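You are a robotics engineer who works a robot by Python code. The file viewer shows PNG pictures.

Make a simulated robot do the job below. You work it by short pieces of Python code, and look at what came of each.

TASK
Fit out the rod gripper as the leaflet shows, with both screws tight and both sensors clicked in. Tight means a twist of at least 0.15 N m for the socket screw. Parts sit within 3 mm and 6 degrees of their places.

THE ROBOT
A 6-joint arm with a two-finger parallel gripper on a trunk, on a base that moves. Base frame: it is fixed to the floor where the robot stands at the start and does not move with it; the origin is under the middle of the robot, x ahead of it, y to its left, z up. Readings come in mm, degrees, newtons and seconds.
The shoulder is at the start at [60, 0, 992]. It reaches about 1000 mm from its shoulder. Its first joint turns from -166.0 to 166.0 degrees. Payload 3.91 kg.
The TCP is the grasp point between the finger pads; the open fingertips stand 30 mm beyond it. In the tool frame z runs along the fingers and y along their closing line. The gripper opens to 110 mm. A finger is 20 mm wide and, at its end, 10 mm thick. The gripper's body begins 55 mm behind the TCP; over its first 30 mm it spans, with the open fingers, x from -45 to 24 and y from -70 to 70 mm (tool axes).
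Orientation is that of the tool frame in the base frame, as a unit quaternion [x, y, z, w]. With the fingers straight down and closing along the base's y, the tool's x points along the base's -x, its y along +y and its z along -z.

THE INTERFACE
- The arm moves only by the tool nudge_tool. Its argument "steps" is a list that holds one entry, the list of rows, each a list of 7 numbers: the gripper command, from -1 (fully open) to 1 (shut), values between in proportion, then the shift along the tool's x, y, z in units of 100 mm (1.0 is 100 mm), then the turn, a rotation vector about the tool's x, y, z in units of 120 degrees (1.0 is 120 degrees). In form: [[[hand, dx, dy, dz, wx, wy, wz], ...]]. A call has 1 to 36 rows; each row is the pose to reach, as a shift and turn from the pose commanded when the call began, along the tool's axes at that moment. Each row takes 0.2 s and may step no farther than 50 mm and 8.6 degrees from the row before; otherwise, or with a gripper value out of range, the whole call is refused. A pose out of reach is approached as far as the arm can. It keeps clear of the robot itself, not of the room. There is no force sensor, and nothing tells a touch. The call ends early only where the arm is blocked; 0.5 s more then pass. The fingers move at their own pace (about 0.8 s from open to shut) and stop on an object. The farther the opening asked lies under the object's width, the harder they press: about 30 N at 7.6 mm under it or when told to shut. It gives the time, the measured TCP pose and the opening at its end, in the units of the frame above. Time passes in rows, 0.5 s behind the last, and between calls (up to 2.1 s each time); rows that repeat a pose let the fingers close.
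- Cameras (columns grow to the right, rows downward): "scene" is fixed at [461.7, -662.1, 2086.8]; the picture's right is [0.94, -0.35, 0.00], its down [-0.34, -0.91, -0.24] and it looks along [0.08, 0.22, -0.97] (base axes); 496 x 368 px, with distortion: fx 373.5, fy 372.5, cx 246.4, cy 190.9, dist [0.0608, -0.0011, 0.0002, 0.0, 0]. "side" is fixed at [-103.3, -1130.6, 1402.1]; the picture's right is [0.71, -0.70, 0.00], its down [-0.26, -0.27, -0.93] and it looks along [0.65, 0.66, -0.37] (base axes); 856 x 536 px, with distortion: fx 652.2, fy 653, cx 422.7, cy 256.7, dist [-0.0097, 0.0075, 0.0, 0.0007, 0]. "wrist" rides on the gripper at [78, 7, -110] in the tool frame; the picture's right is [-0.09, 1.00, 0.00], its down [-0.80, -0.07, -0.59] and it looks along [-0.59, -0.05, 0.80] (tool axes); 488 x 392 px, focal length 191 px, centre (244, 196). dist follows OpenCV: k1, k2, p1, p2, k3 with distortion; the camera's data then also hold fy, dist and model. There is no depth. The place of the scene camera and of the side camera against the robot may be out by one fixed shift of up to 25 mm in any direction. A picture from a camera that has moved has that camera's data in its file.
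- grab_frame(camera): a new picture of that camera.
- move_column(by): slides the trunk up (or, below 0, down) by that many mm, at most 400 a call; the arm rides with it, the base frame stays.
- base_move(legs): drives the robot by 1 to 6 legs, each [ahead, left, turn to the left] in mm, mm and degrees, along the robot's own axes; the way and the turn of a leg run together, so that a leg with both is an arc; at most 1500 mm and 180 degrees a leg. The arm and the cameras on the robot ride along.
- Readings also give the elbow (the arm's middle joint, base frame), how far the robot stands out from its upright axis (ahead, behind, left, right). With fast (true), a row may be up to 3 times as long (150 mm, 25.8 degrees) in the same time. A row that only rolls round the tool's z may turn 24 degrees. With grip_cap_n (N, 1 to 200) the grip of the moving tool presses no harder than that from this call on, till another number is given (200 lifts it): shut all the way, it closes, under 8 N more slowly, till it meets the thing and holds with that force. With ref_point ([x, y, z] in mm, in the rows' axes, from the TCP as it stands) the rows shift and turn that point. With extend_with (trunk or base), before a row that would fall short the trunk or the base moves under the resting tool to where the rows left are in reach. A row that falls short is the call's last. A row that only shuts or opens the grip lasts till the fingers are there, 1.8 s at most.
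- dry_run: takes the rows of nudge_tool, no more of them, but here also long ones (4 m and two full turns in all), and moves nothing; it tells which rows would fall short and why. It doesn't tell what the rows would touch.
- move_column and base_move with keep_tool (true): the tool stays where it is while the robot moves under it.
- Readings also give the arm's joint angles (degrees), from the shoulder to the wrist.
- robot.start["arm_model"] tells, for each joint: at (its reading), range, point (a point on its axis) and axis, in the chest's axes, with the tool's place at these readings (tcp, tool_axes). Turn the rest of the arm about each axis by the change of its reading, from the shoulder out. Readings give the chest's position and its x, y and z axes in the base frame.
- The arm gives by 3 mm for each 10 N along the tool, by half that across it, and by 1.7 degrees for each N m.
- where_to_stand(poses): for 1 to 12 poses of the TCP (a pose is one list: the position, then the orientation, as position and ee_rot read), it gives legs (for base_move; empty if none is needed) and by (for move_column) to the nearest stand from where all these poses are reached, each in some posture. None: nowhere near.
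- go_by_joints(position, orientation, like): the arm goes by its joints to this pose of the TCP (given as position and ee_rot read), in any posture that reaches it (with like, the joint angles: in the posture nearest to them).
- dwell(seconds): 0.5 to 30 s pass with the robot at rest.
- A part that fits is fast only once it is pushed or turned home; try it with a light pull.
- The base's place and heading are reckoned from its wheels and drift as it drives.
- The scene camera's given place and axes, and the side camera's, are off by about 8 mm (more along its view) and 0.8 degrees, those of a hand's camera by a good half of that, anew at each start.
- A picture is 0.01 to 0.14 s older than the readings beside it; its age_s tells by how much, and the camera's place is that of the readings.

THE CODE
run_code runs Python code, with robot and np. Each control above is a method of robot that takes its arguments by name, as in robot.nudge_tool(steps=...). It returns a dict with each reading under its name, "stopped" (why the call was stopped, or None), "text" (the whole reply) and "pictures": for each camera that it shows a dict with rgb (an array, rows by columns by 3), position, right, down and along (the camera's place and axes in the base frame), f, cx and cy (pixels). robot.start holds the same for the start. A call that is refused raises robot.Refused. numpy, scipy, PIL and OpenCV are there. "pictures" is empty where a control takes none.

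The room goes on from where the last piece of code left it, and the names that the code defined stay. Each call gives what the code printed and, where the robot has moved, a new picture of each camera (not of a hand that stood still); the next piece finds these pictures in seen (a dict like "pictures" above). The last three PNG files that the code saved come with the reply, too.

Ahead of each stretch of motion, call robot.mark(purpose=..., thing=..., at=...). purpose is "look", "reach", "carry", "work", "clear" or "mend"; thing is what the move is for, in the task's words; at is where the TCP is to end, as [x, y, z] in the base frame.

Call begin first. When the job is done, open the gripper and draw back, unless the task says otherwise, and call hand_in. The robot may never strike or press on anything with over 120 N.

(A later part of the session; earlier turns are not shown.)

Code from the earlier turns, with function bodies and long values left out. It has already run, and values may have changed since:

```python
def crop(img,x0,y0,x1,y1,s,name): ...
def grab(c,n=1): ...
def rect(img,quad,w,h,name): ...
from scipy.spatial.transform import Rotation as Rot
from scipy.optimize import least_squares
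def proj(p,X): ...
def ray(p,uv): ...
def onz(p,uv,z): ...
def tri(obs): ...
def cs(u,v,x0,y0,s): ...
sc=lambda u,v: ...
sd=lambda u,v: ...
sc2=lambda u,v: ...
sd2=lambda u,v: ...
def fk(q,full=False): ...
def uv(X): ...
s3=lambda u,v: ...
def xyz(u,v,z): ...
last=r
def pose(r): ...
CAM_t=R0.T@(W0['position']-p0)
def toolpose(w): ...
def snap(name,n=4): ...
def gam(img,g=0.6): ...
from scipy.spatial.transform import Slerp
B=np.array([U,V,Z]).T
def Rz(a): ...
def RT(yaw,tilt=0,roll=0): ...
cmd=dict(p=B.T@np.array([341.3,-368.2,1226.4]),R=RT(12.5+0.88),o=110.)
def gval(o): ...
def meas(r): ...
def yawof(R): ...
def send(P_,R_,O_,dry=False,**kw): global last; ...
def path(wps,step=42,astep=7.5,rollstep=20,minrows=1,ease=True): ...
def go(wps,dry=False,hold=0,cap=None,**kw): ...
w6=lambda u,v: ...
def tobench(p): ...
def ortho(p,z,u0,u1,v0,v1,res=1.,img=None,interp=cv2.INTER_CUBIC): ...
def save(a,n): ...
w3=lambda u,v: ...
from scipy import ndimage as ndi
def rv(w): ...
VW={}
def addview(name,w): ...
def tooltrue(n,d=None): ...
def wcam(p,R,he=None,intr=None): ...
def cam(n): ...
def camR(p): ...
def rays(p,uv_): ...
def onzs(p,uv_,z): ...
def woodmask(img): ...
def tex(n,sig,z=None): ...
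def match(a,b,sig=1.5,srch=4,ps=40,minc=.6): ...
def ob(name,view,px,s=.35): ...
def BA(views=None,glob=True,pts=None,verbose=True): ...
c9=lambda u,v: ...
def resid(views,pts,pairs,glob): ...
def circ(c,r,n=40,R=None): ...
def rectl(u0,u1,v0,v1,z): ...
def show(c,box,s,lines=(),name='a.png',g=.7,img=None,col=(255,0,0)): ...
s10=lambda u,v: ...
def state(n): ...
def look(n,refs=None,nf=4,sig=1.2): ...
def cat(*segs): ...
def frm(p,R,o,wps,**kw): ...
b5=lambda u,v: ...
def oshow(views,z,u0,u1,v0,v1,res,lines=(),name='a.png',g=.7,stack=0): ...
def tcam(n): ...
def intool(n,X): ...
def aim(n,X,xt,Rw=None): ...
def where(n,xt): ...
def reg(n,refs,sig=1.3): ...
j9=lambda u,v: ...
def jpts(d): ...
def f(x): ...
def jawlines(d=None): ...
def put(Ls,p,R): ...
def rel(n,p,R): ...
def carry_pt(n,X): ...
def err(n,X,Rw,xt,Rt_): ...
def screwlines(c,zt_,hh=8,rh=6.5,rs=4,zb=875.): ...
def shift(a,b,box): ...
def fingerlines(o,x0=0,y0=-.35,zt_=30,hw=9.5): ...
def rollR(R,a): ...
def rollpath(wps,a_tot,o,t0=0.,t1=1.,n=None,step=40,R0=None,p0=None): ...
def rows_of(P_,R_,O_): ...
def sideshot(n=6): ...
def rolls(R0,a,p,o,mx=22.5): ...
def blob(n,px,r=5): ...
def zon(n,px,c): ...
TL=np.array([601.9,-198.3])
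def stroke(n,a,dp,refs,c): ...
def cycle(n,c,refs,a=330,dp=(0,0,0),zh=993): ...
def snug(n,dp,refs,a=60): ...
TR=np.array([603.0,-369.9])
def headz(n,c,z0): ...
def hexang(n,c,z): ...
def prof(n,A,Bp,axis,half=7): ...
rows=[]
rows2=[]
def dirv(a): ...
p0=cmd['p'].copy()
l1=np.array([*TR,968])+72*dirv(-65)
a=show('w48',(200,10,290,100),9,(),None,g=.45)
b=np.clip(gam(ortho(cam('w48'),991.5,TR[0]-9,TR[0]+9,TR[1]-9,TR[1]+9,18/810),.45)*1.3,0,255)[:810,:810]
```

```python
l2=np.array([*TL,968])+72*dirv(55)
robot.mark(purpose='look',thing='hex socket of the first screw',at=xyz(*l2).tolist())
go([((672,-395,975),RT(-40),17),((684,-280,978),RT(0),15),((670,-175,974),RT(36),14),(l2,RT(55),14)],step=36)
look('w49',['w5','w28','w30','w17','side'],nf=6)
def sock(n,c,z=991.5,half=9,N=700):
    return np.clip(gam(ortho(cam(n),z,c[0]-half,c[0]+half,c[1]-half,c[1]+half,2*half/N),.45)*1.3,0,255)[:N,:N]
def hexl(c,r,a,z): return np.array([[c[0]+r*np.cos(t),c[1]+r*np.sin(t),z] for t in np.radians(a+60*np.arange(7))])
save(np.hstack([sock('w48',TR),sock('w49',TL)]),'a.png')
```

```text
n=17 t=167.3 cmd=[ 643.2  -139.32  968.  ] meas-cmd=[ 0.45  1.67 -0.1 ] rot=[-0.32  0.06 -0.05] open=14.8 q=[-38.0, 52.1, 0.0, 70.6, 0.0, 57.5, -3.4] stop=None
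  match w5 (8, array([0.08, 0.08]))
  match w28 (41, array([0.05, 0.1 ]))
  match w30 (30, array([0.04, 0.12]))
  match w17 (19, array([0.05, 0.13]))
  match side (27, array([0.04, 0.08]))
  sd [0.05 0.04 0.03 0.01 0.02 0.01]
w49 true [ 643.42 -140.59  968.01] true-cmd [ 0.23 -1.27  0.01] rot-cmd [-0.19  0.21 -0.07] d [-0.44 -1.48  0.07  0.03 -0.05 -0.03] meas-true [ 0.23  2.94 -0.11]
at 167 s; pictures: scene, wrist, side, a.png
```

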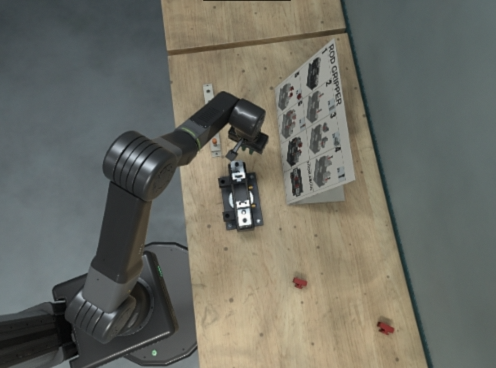

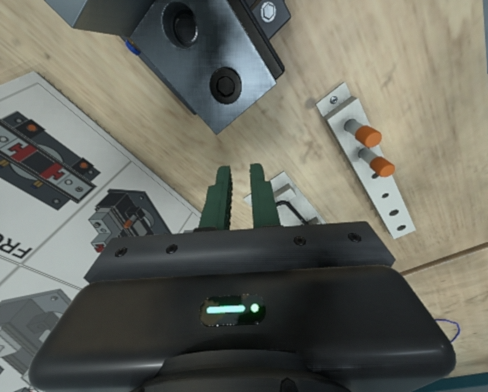

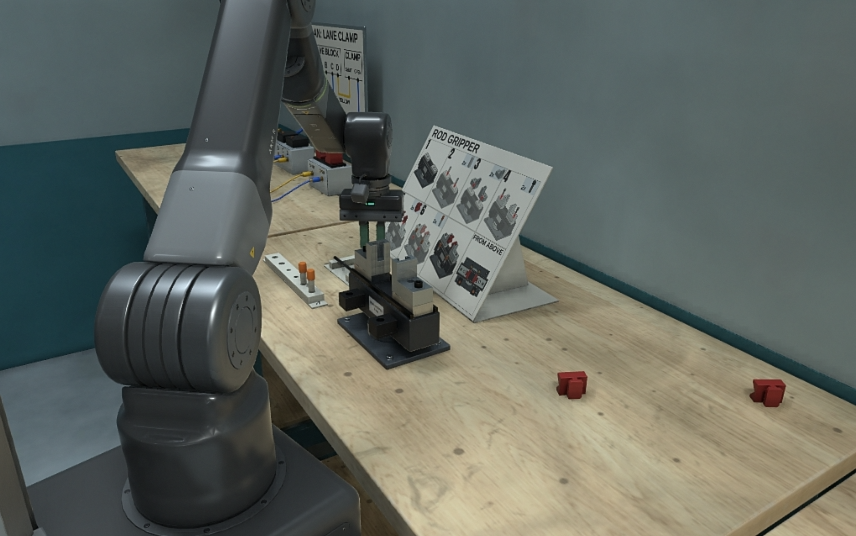

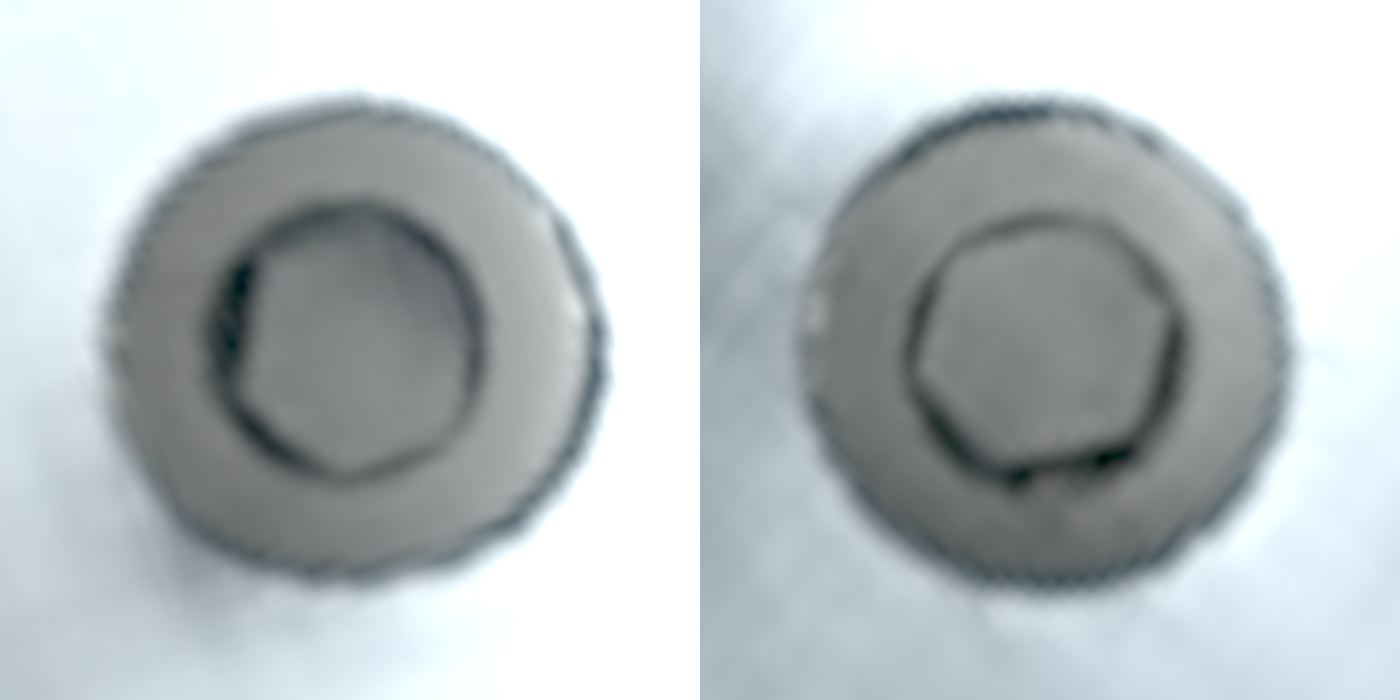

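```python
EPS=np.array([1.6,.35,-3.2]); BIAS=np.array([1.0,-.4,-2.5])
def tocmd(p,R): return np.asarray(p,float)-R@EPS-BIAS
def addview(name,w):
    R=B.T@w['R']
    VW[name]=dict(rgb=w['rgb'],p=B.T@w['p']+R@np.array([1.5,-.4,-3.2])+[1.3,-.3,-3.2],R=R,d=np.zeros(6),open=w['open'],cmd=dict(cmd),meas=meas(last))
# key frame: origin where the legs' axes meet, x along the long leg, y along the short leg, z = x cross y
def keyR(L_,S_): L_=np.asarray(L_,float); S_=np.asarray(S_,float); return np.c_[L_,S_,np.cross(L_,S_)]
K0p=np.array([646.65,-48.5,878.05]); K0R=keyR(dirv(90.25),dirv(.25))
Rpick=Rz(.25)@np.c_[[0,-1,0],[-.866025,0,-.5],[.5,0,-.866025]]
gpt=np.array([-1.6,-.35,26.5]); RK=54.
Ppick=K0p+K0R@[RK,0,0]-Rpick@gpt
KTp=(K0p-Ppick)@Rpick; KTR=Rpick.T@K0R; LS=33.
def keypose(tip,lam):
    Rk=keyR(dirv(lam),[0,0,-1]); Rt=Rk@KTR.T; return np.asarray(tip,float)+[0,0,LS]-Rt@KTp, Rt
CH_p=np.array([42.5,-592,1105.8]); CH_R=Rz(.92)
def ik(p,R,q):
    pw=CH_R.T@(B@p-CH_p); Rw=CH_R.T@B@R; idx=[0,1,3,4,5,6]
    def f(x):
        qq=np.zeros(7); qq[idx]=x; a,b=fk(qq); return np.r_[a-pw,200*Rot.from_matrix(b@Rw.T).as_rotvec()]
    s=least_squares(f,np.asarray(q,float)[idx]); qq=np.zeros(7); qq[idx]=s.x
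    pts_=(fk(qq,True)[2]@CH_R.T+CH_p)@B
    return qq,np.abs(s.fun).max(),pts_
q=np.array(last['joint angles'])
q,e,pp=ik(tocmd(Ppick,Rpick),Rpick,q); print('pick',q,e,pp[5])
for nm,c,lam in [('L',TL,43),('L',TL,20),('L',TL,-5),('R',TR,-9.5),('R',TR,-35),('R',TR,-60)]:
    p,R=keypose([*c,987.5],lam); q,e,pp=ik(tocmd(p,R),R,q); print(nm,lam,q,round(e,2),'elbow',pp[3],'wrist',pp[5],'cam',p+R@CAM_t)
def keylines(ls=33.,ll=91.):
    out=[]
    for a in np.radians([0,60,120,180,240,300]):
        n_,z_=2.89*np.cos(a),2.89*np.sin(a)
        t=np.radians(np.linspace(0,90,7)); rb=8
        arc=np.c_[rb-(rb-n_)*np.cos(t),rb-(rb-n_)*np.sin(t),np.full(7,z_)]
        out.append(np.vstack([[n_,ls,z_],arc,[ll,n_,z_]]))
    a=np.radians(np.arange(7)*60); out.append(np.c_[2.89*np.cos(a),np.full(7,ls),2.89*np.sin(a)]); return out
show('w49',(260,185,330,235),16,put(keylines(),K0p,K0R),g=.45)
```

```text
pick [-52.52  66.24   0.    66.08 -42.24  42.69   6.17] 2.6147972675971687e-12 [ 531.26    5.35 1078.26]
L 43 [-14.51  55.3    0.    61.31  56.75  88.69 -30.27] 0.0 elbow [ 515.44 -403.03 1391.86] wrist [ 775.17 -305.7  1137.19] cam [ 661.42 -298.93 1095.72]
L 20 [-10.61  48.37   0.    75.54  66.18  70.76 -28.73] 0.0 elbow [ 491.46 -437.99 1428.99] wrist [ 719.19 -365.22 1137.19] cam [ 617.37 -314.19 1095.72]
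L -5 [ -8.63  41.19   0.    90.59  81.84  51.17 -31.53] 0.0 elbow [ 455.86 -463.14 1462.45] wrist [ 637.39 -399.54 1137.19] cam [ 566.94 -309.87 1095.72]
R -9.5 [ 13.45  38.15   0.    98.02  74.08  62.64 -39.74] 0.0 elbow [ 454.59 -555.46 1474.95] wrist [ 622.56 -573.37 1137.2 ] cam [ 559.4  -478.38 1095.72]
R -35 [ 16.13  32.23   0.   111.96  96.45  47.44 -47.85] 0.0 elbow [ 415.1  -564.17 1496.32] wrist [ 532.79 -562.36 1137.21] cam [ 516.94 -449.04 1095.72]
R -60 [ 15.06  29.51   0.   126.37 135.9   40.74 -70.85] 0.0 elbow [ 396.47 -560.16 1504.77] wrist [ 457.79 -515.05 1137.23] cam [ 491.56 -405.26 1095.72]
at 167 s; pictures: a.png
```

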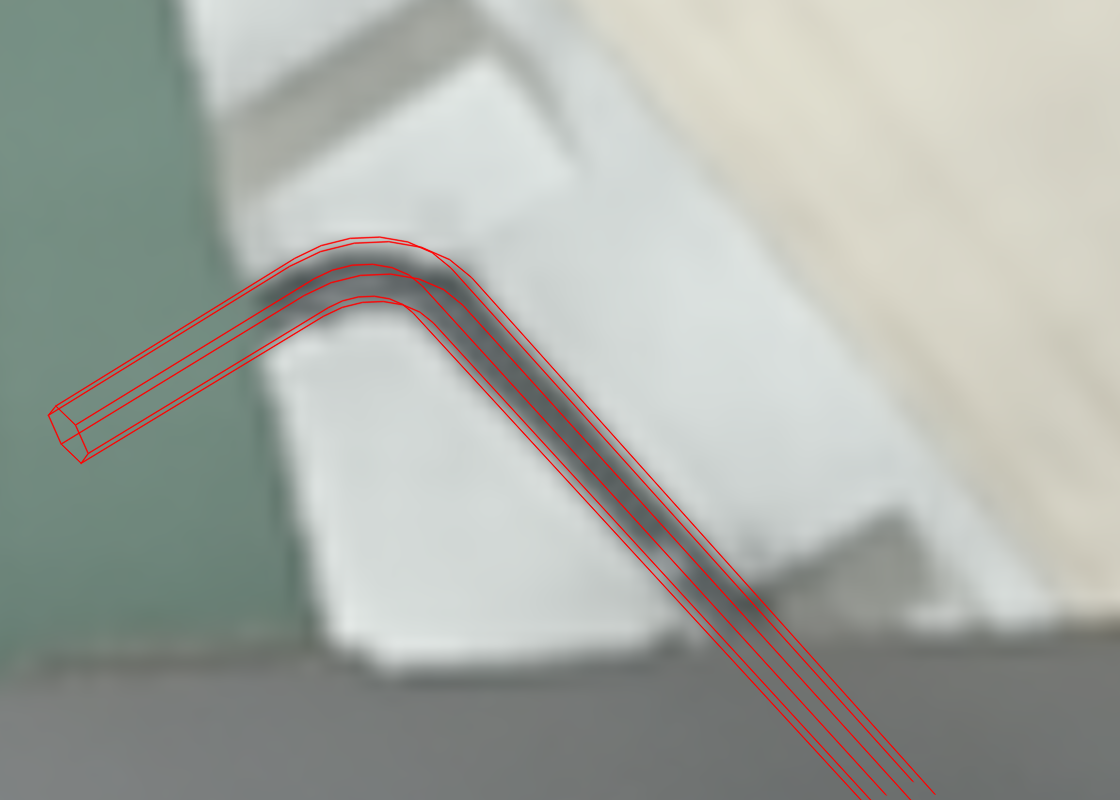

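```python
robot.mark(purpose='reach',thing='hex key',at=xyz(*Ppick).tolist())
def slerp(A,Bm,t): return Slerp([0,1],Rot.from_matrix([A,Bm]))(t).as_matrix()
pc=tocmd(Ppick,Rpick); zt_=Rpick[:,2]
go([((630,-62,968),slerp(cmd['R'],Rpick,.55),15),(pc-45*zt_,Rpick,15),(pc-16*zt_,Rpick,15)],step=30,hold=1)
look('w50',['w49','w5','w28','w2','side'])
print('key in tool',intool('w50',K0p+K0R@[RK,0,0]))
def keylines(ls=33.,ll=91.,rb=10.5):
    out=[]
    for a in np.radians([0,60,120,180,240,300]):
        n_,z_=2.89*np.cos(a),2.89*np.sin(a); t=np.radians(np.linspace(0,90,7))
        arc=np.c_[rb-(rb-n_)*np.cos(t),rb-(rb-n_)*np.sin(t),np.full(7,z_)]
        out.append(np.vstack([[n_,ls,z_],arc,[ll,n_,z_]]))
    a=np.radians(np.arange(7)*60); out.append(np.c_[2.89*np.cos(a),np.full(7,ls),2.89*np.sin(a)]); return out
a=show('w50',(185,85,275,205),8,put(keylines(),K0p,K0R),None,g=.45); b=show('w50',(185,85,275,205),8,(),None,g=.45); save(np.hstack([a,b]),'a.png')
```

```text
n=10 t=169.5 cmd=[625.76   5.81 914.58] meas-cmd=[-0.21  1.45  3.02] rot=[-0.05 -0.17 -0.04] open=14.8 q=[-53.3, 64.3, 0.0, 67.1, -41.7, 43.8, 6.1] stop=None
  match w49 (3, array([0.19, 0.09]))
  match w5 (7, array([0.09, 0.16]))
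  match w28 (2, array([0.24, 0.06]))
  match w2 (1, array([0.46, 0.21]))
  match side 0
  sd [0.1  0.1  0.22 0.06 0.09 0.04]
w50 true [624.36   3.9  916.92] true-cmd [-1.41 -1.91  2.33] rot-cmd [-0.12  0.04 -0.05] d [-2.04 -0.85 -0.13  0.07  0.08 -0.03] meas-true [1.2  3.36 0.68]
key in tool [-1.6   0.29 44.69]
at 170 s; pictures: scene, wrist, side, a.png
```

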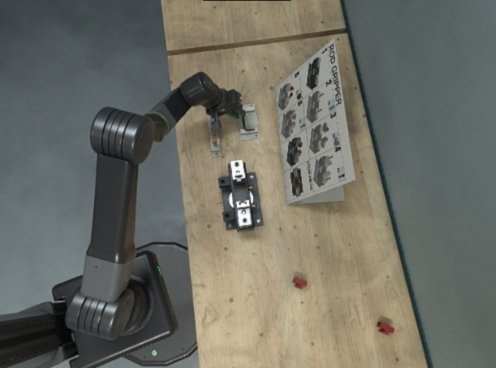

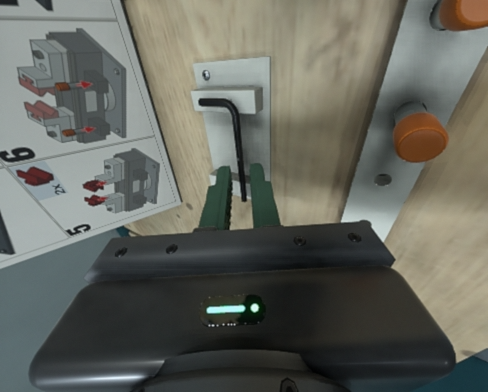

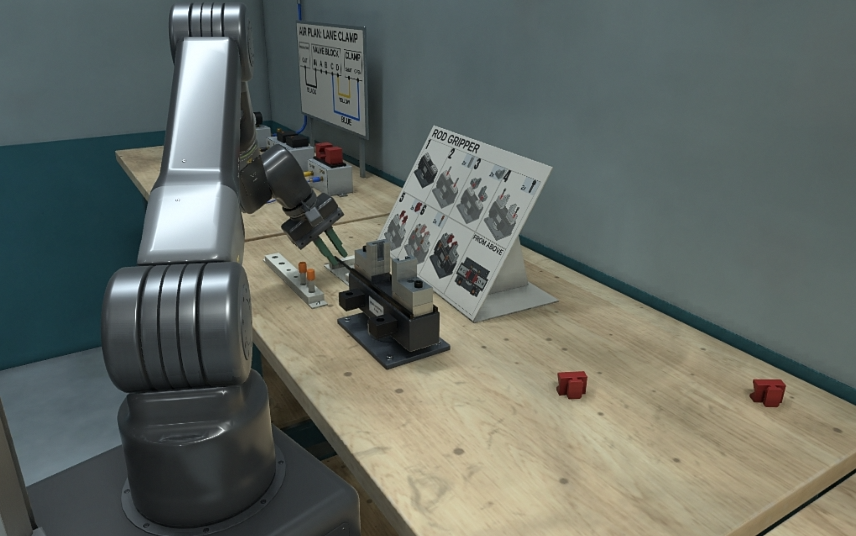

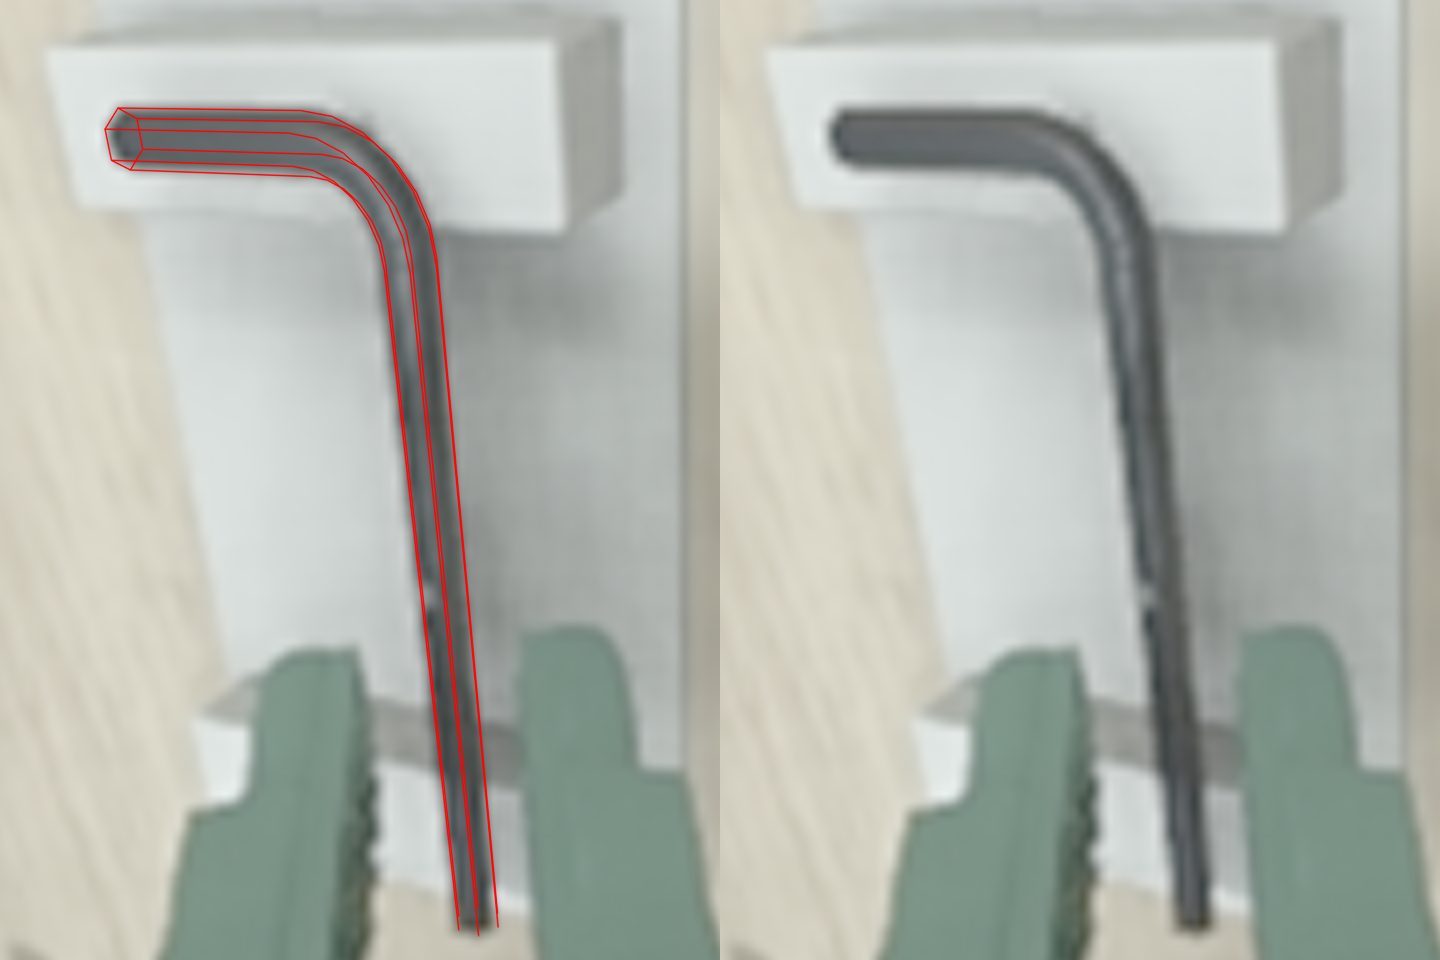

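```python
Rc=cmd['R']; p0=cmd['p'].copy(); p1=p0+Rc@[0,.35,17.8]
send([p0+(p1-p0)*k for k in(.4,.8,1,1)]+[p1],[Rc]*5,[15,15,14,14,0])
look('w51',['w50','w49','w5'])
print('key in tool',intool('w51',K0p+K0R@[RK,0,0]))
a=show('w51',(180,85,275,220),7,put(keylines(),K0p,K0R),None,g=.45); b=show('w51',(180,85,275,220),7,(),None,g=.45); save(np.hstack([a,b]),'a.png')
```

```text
n=5 t=171.1 cmd=[634.36   5.85 898.99] meas-cmd=[0.8  0.58 0.21] rot=[-0.15  0.05 -0.06] open=5.4 q=[-52.5, 66.2, 0.0, 66.0, -42.3, 42.8, 6.2] stop=None
  match w50 (13, array([0.03, 0.08]))
  match w49 (2, array([0.19, 0.09]))
  match w5 (8, array([0.08, 0.14]))
  sd [0.06 0.07 0.14 0.03 0.07 0.03]
w51 true [633.99   3.29 899.84] true-cmd [-0.37 -2.56  0.85] rot-cmd [-0.2  -0.03 -0.12] d [-1.36 -0.64  0.29  0.08  0.03  0.04] meas-true [ 1.17  3.14 -0.64]
key in tool [-2.26  0.14 25.08]
at 171 s; pictures: scene, wrist, side, a.png
```

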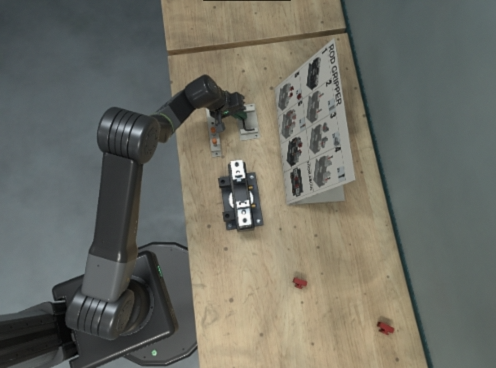

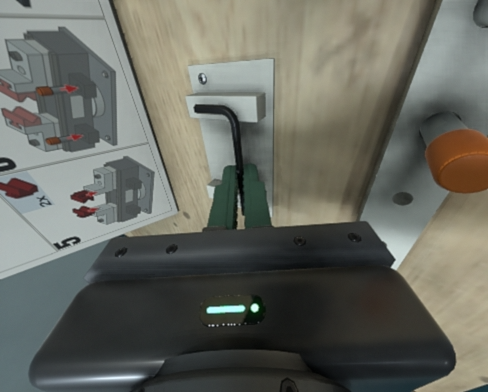

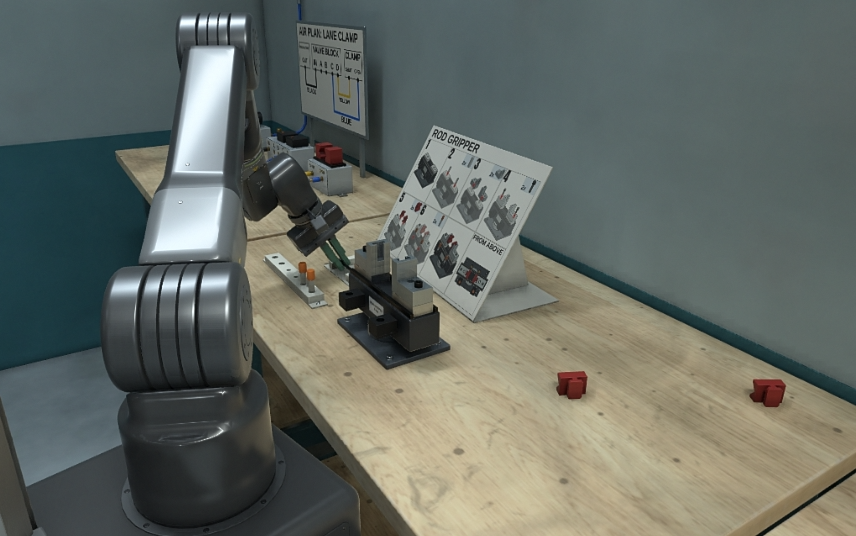

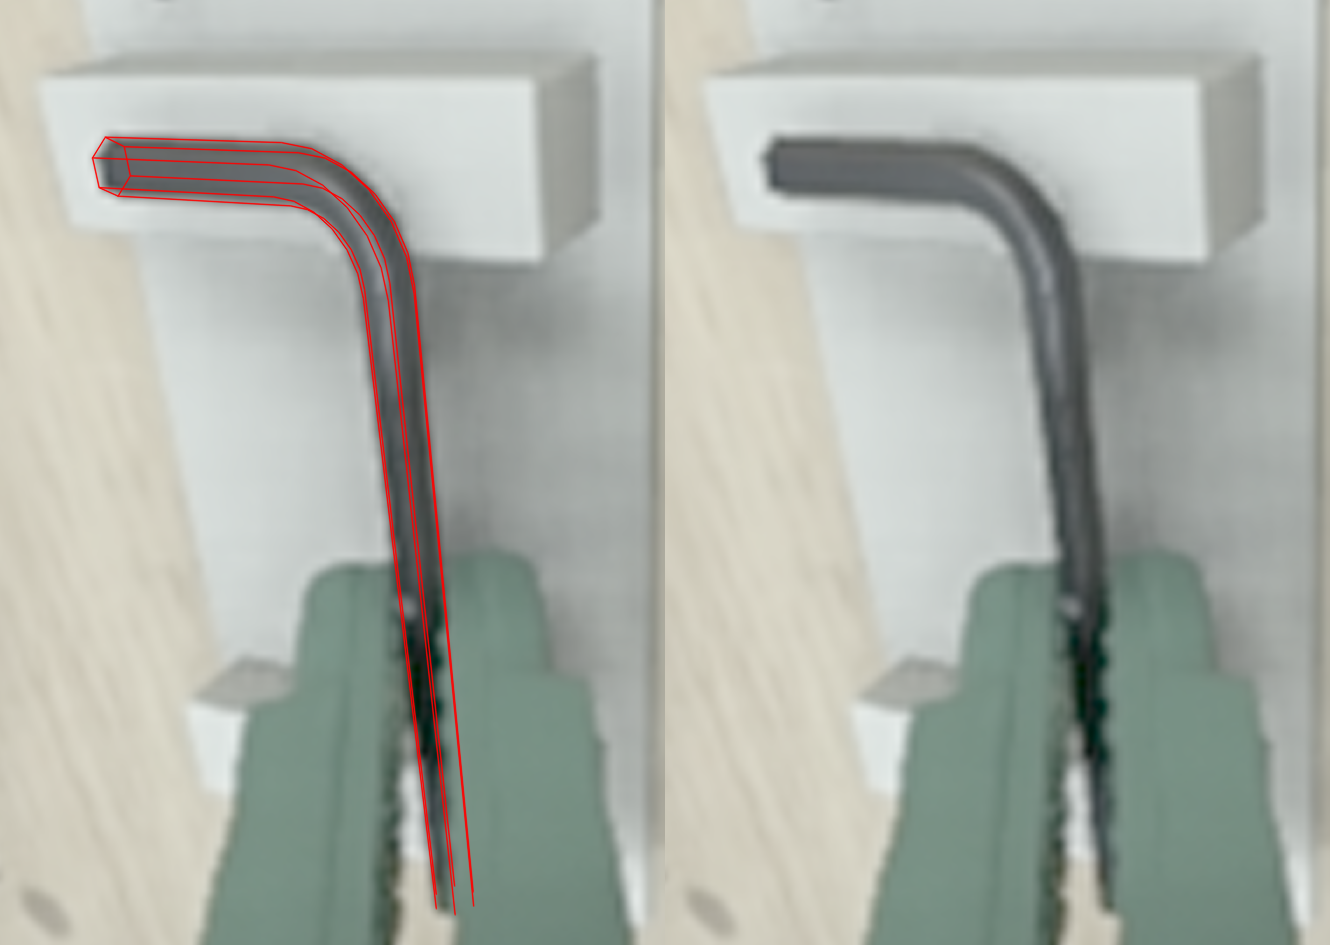

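```python
KTp,KTR=rel('w51',K0p,K0R); KTp=KTp+[0,-.3,0]; LS=32.8
print(KTp,KTR.round(3).tolist())
def boxpts(x0,x1,y0,y1,z0,z1,s=6):
    g=[np.linspace(a,b,max(2,int((b-a)/s)+1)) for a,b in((x0,x1),(y0,y1),(z0,z1))]
    X=np.stack(np.meshgrid(*g,indexing='ij'),-1).reshape(-1,3)
    return X[(X[:,0]==x0)|(X[:,0]==x1)|(X[:,1]==y0)|(X[:,1]==y1)|(X[:,2]==z0)|(X[:,2]==z1)]
def handpts(o):
    return dict(tips=boxpts(-11.6,8.4,-o/2-10.4,o/2+9.7,8,33.2,3),fing=boxpts(-14,11,-o/2-16,o/2+15,-52,8),body=np.vstack([boxpts(-47,23,-70,70,-82,-52),boxpts(-47,30,-72,72,-125,-82)]),
      wrist=np.vstack([circ((0,0,z),52,24) for z in range(-260,-124,15)]),cam=boxpts(68,118,-14,30,-150,-98))
OB=dict(table=(405,1075,-1000,290,800,857.4),body=(578,627,-391,-177,857,953),plate=(543,664,-375,-195,857,868),jawL=(584,621,-251,-184,953,984),upL=(584,621,-251,-232,984,1014),jawR=(585,621,-384,-318,953,984),upR=(585,621,-336,-318,984,1014),
 brL=(539,580,-244,-215,900,927),brR=(539,580,-354,-325,900,927),rack=(525,558,-105,135,857,875),s1=(533,550,-54,-36,875,918),s2=(533,550,-94,-76,875,918),rest1=(628,686,-60,-43,857,875.5),rest2=(628,686,19,36,857,875.5))
lf=[tri([(cam('scene'),cs(*a,260,25,6)),(cam('side'),cs(*b,360,110,5))])[0] for a,b in [((445,82),(366,75)),((571,930),(962,287)),((160,1075),(570,1058)),((88,388),(78,680))]]; print(lf)
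def leafd(X):
    e1=lf[3]-lf[2]; e2=lf[1]-lf[2]; a=np.clip((X-lf[2])@e1/(e1@e1),0,1); b=np.clip((X-lf[2])@e2/(e2@e2),0,1)
    return np.linalg.norm(X-lf[2]-a[:,None]*e1-b[:,None]*e2,axis=1)
def clear(P_,R_,O_,extra=None,skip=()):
    out=[]
    for p,R,o in zip(P_,R_,O_):
        pt=p+R@EPS+BIAS; H=handpts(max(o,5)); best=(1e9,)
        if extra is not None: H['held']=extra
        for k,X in H.items():
            W=X@R.T+pt
            for n,b in OB.items():
                if (k,n) in skip: continue
                d=np.linalg.norm(np.maximum(0,np.maximum(np.array(b[::2])-W,W-np.array(b[1::2]))),axis=1).min()
                if d<best[0]: best=(round(float(d),1),k,n)
            d=leafd(W).min()
            if d<best[0]: best=(round(float(d),1),k,'leaflet')
        out.append(best)
    return out
keyT=np.vstack([np.c_[np.linspace(0,91,24),np.zeros(24),np.zeros(24)],np.c_[np.zeros(10),np.linspace(0,33,10),np.zeros(10)]])@KTR.T+KTp
TL=np.array([601.9,-198.45]); TR=np.array([602.75,-369.9]); ZH=991.5
pu,Ru=keypose([*TL,ZH+10],43); pu=tocmd(pu,Ru); p0=cmd['p'].copy(); R0_=cmd['R']
wps=[(p0+[0,0,14],R0_,0),(p0+[2,-8,62],slerp(R0_,Ru,.1),0),((655,-95,1055),slerp(R0_,Ru,.62),0),(pu+[0,6,22],slerp(R0_,Ru,.96),0),(pu,Ru,0)]
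pl=path(wps,step=36,astep=7); print(len(pl[0]),clear(*pl,extra=keyT)); send(*pl,dry=True)
for lam in(43,20,0,-10):
    p,R=keypose([*TL,ZH-4.5],lam); print(lam,clear([tocmd(p,R)],[R],[5]))
for lam in(-9.5,-30,-60):
    p,R=keypose([*TR,ZH-4.5],lam); print(lam,clear([tocmd(p,R)],[R],[5]))
```

```text
[51.74 -0.17 25.3 ] [[-1.0, -0.002, -0.003], [0.0, -0.866, 0.5], [-0.004, 0.5, 0.866]]
[array([ 919.27,   88.92, 1123.01]), array([ 897.03, -325.61, 1121.07]), array([ 748.65, -315.9 ,  860.71]), array([771.68,  97.27, 860.94])]
15 [(10.5, 'tips', 'rest2'), (48.2, 'tips', 'rest2'), (66.9, 'held', 'rest1'), (81.1, 'held', 'rest1'), (95.0, 'held', 'rest1'), (87.1, 'held', 'body'), (76.8, 'held', 'body'), (65.0, 'held', 'jawL'), (52.2, 'held', 'jawL'), (40.0, 'held', 'jawL'), (30.8, 'held', 'jawL'), (29.6, 'held', 'jawL'), (34.2, 'held', 'jawL'), (33.9, 'held', 'jawL'), (17.3, 'held', 'jawL')]
15 every row is in reach
43 [(28.6, 'tips', 'jawL')]
20 [(29.8, 'tips', 'jawL')]
0 [(3.1, 'body', 'upR')]
-10 [(0.0, 'body', 'upR')]
-9.5 [(32.1, 'tips', 'jawR')]
-30 [(29.4, 'tips', 'jawR')]
-60 [(31.3, 'tips', 'jawR')]
at 171 s; pictures: scene, wrist, side
```

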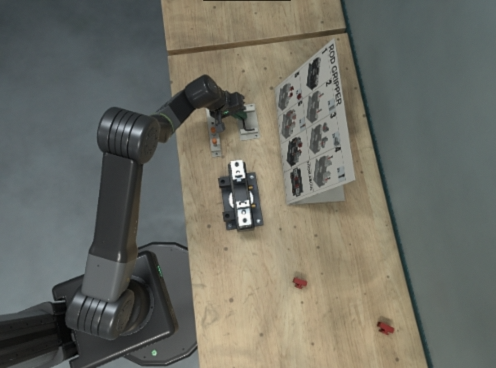

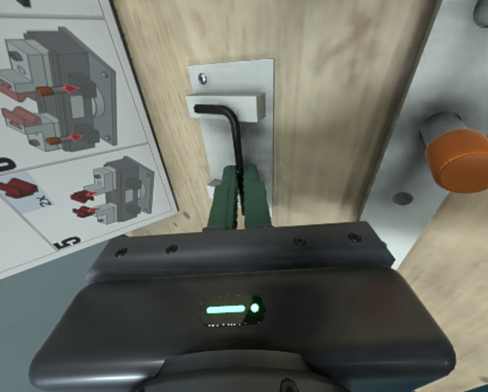

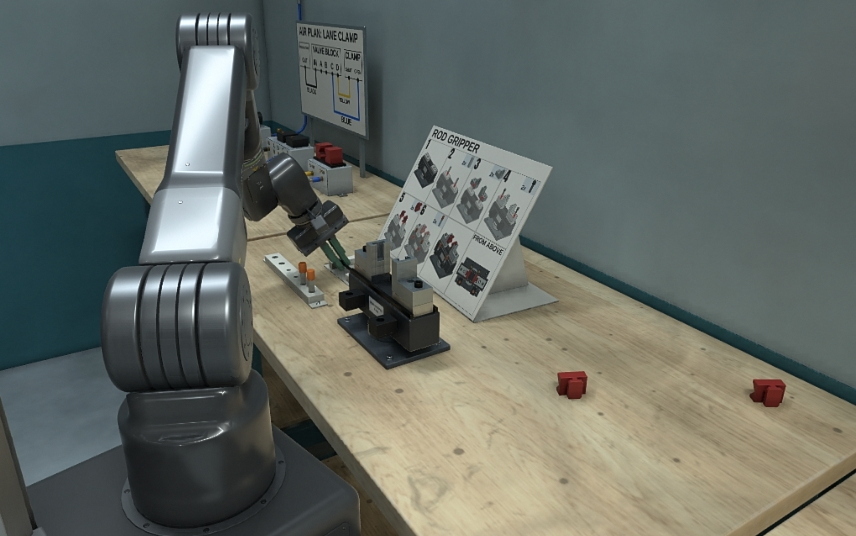

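```python
robot.mark(purpose='carry',thing='hex key',at=xyz(*keypose([*TL,ZH-4],43)[0]).tolist())
a=([p0+[0,0,5]],[R0_],[0]); b=frm(p0+[0,0,5],R0_,0,[(p0+[0,0,22],R0_,0)]+wps[1:],step=36,astep=7)
send(*cat(a,b,([pu],[Ru],[0])))
look('w52',['w49','w5','w28','w2','w30','side'])
def keystate(n,c):
    p,R=tooltrue(n); Rk=R@KTR; tip=p+R@KTp+Rk@[0,LS,0]
    print('   tip-socket',tip-[*c,ZH],'lam',round(np.degrees(np.arctan2(Rk[1,0],Rk[0,0])),2),'lean',np.degrees(Rk[:2,1])); return tip,Rk
keystate('w52',TL)
def keyshow(n,c,name='a.png',box=(165,70,275,220),s=6):
    p,R=tooltrue(n); L_=put(put(keylines(LS),KTp,KTR),p,R)+[(circ([*c,ZH],6.2),(0,255,0)),(circ([*c,ZH],3.55),(0,255,0))]
    save(np.hstack([show(n,box,s,L_,None,g=.45),show(n,box,s,(),None,g=.45)]),name); return L_
L_=keyshow('w52',TL); cS=sideshot(); show(cS,(345,205,425,275),12,L_,'b.png')
```

```text
n=17 t=175.0 cmd=[ 652.96 -175.54 1047.58] meas-cmd=[ 0.66  1.69 -0.28] rot=[-0.17  0.09  0.12] open=5.4 q=[-14.8, 54.2, 0.0, 61.0, 56.6, 89.5, -28.9] stop=None
  match w49 (21, array([0.06, 0.13]))
  match w5 (7, array([0.03, 0.09]))
  match w28 (22, array([0.05, 0.1 ]))
  match w2 (24, array([0.15, 0.2 ]))
  match w30 (17, array([0.06, 0.07]))
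  match side (22, array([0.06, 0.25]))
  sd [0.08 0.07 0.07 0.01 0.02 0.01]
w52 true [ 655.03 -178.11 1046.29] true-cmd [ 2.06 -2.58 -1.3 ] rot-cmd [-0.07  0.12  0.17] d [ 0.07 -1.27  1.71  0.04 -0.01 -0.08] meas-true [-1.4   4.26  1.01]
   tip-socket [0.41 0.6  9.43] lam 43.17 lean [-0.12 -0.07]
at 175 s; pictures: scene, wrist, side, a.png, b.png
```

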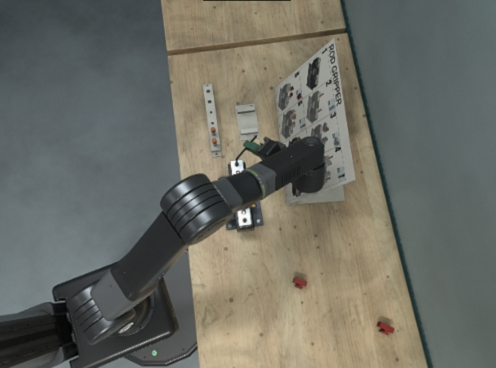

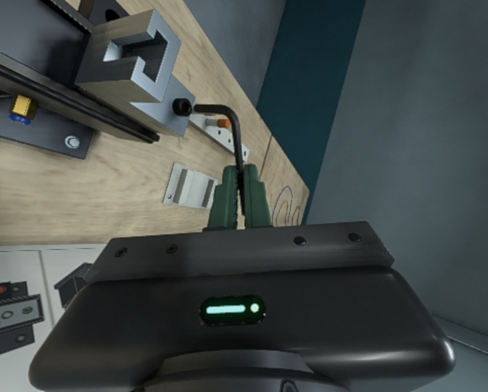

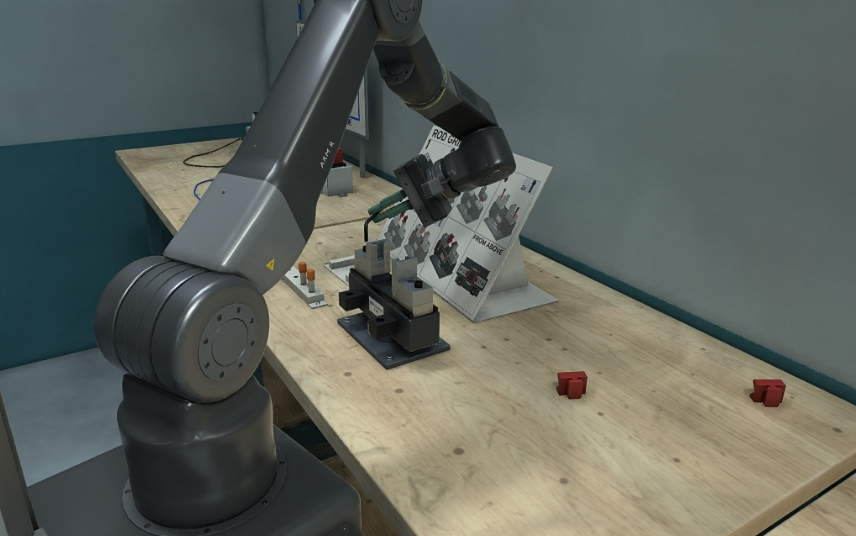

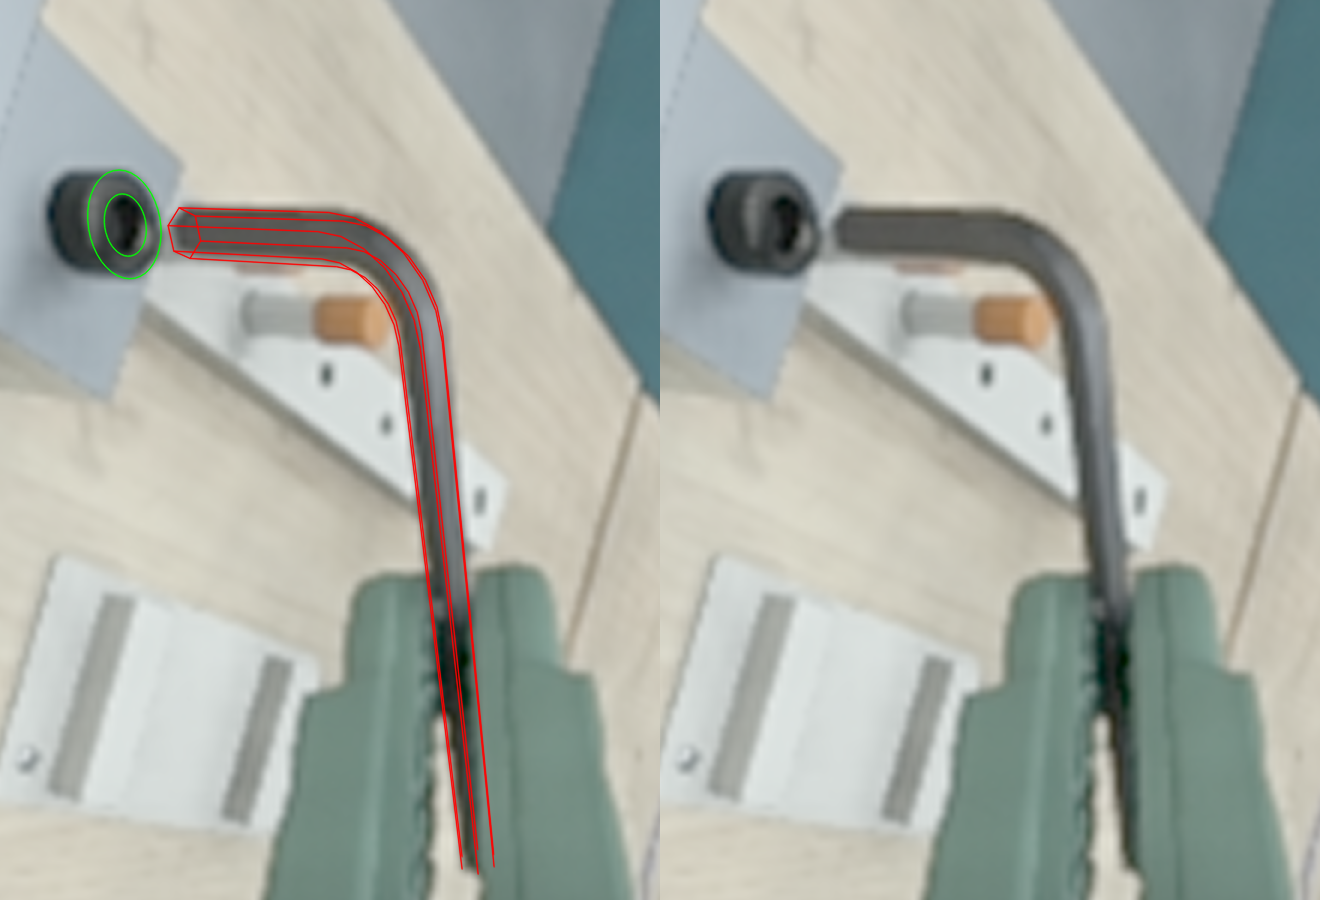

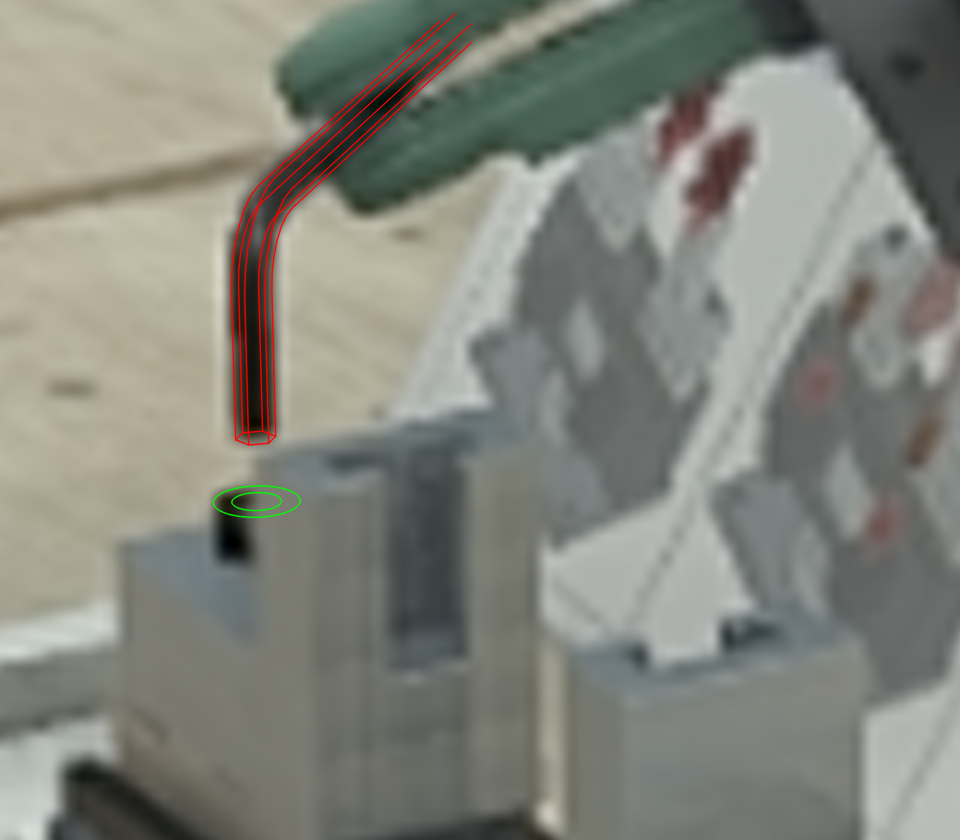

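```python
robot.mark(purpose='work',thing='first screw, tighten with the hex key',at=xyz(*keypose([*TL,ZH-4],43)[0]).tolist())
def keyaim(n,c,z,lam,gain=1.):
    p,R=keypose([*c,z],lam); return aim(n,p,[0,0,0],R)
p1,Rc=keyaim('w52',TL,ZH+1.2,42.8)
go([(p1,Rc,0)],minrows=2,hold=0)
look('w53',['w52','w49','w28']); tip,Rk=keystate('w53',TL)
e=tip-[*TL,ZH]
if np.abs(e[:2]).max()<1.3 and e[2]>-.5:
    p1,Rc=keyaim('w53',TL,ZH+.3,42.8)
    send([p1,p1-[0,0,2],p1-[0,0,4],p1-[0,0,5.5]],[Rc]*4,[0]*4)
    look('w54',['w53','w52','w28']); tip,Rk=keystate('w54',TL)
ims=[]
for n in list(VW)[-2:]:
    p,R=tooltrue(n); L_=put(put(keylines(LS),KTp,KTR),p,R)+[(circ([*TL,ZH],6.2),(0,255,0))]
    ims.append(np.hstack([show(n,(175,85,245,130),10,L_,None,g=.45),show(n,(175,85,245,130),10,(),None,g=.45)]))
save(np.vstack(ims),'a.png')
```

```text
n=2 t=175.6 cmd=[ 652.58 -176.53 1039.49] meas-cmd=[ 0.09  0.52 -1.29] rot=[-0.14  0.24  0.07] open=5.4 q=[-14.6, 54.6, 0.0, 61.8, 56.8, 88.7, -29.8] stop=None
  match w52 (35, array([0.04, 0.21]))
  match w49 (23, array([0.09, 0.19]))
  match w28 (21, array([0.03, 0.1 ]))
  sd [0.08 0.06 0.07 0.01 0.02 0.01]
w53 true [ 654.   -180.13 1038.16] true-cmd [ 1.42 -3.6  -1.33] rot-cmd [-0.15  0.26  0.07] d [-0.9   0.74  1.33  0.05  0.02 -0.  ] meas-true [-1.33  4.12  0.04]
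   tip-socket [-0.79 -1.01  1.32] lam 42.71 lean [-0.14 -0.08]
n=4 t=176.6 cmd=[ 653.22 -175.51 1033.12] meas-cmd=[-0.25  0.9   0.78] rot=[ 0.17 -0.17 -0.02] open=5.4 q=[-14.7, 55.1, 0.0, 61.9, 56.9, 88.0, -30.8] stop=None
  match w53 (38, array([0.04, 0.13]))
  match w52 (34, array([0.04, 0.24]))
  match w28 (22, array([0.05, 0.12]))
  sd [0.06 0.05 0.05 0.01 0.02 0.01]
w54 true [ 654.48 -179.38 1032.25] true-cmd [ 1.26 -3.87 -0.87] rot-cmd [ 0.14 -0.15 -0.02] d [-0.93  0.45  1.84  0.12 -0.07 -0.01] meas-true [-1.51  4.77  1.65]
   tip-socket [ 0.13  0.05 -5.22] lam 42.7 lean [0.41 0.29]
at 177 s; pictures: scene, wrist, side, a.png
```

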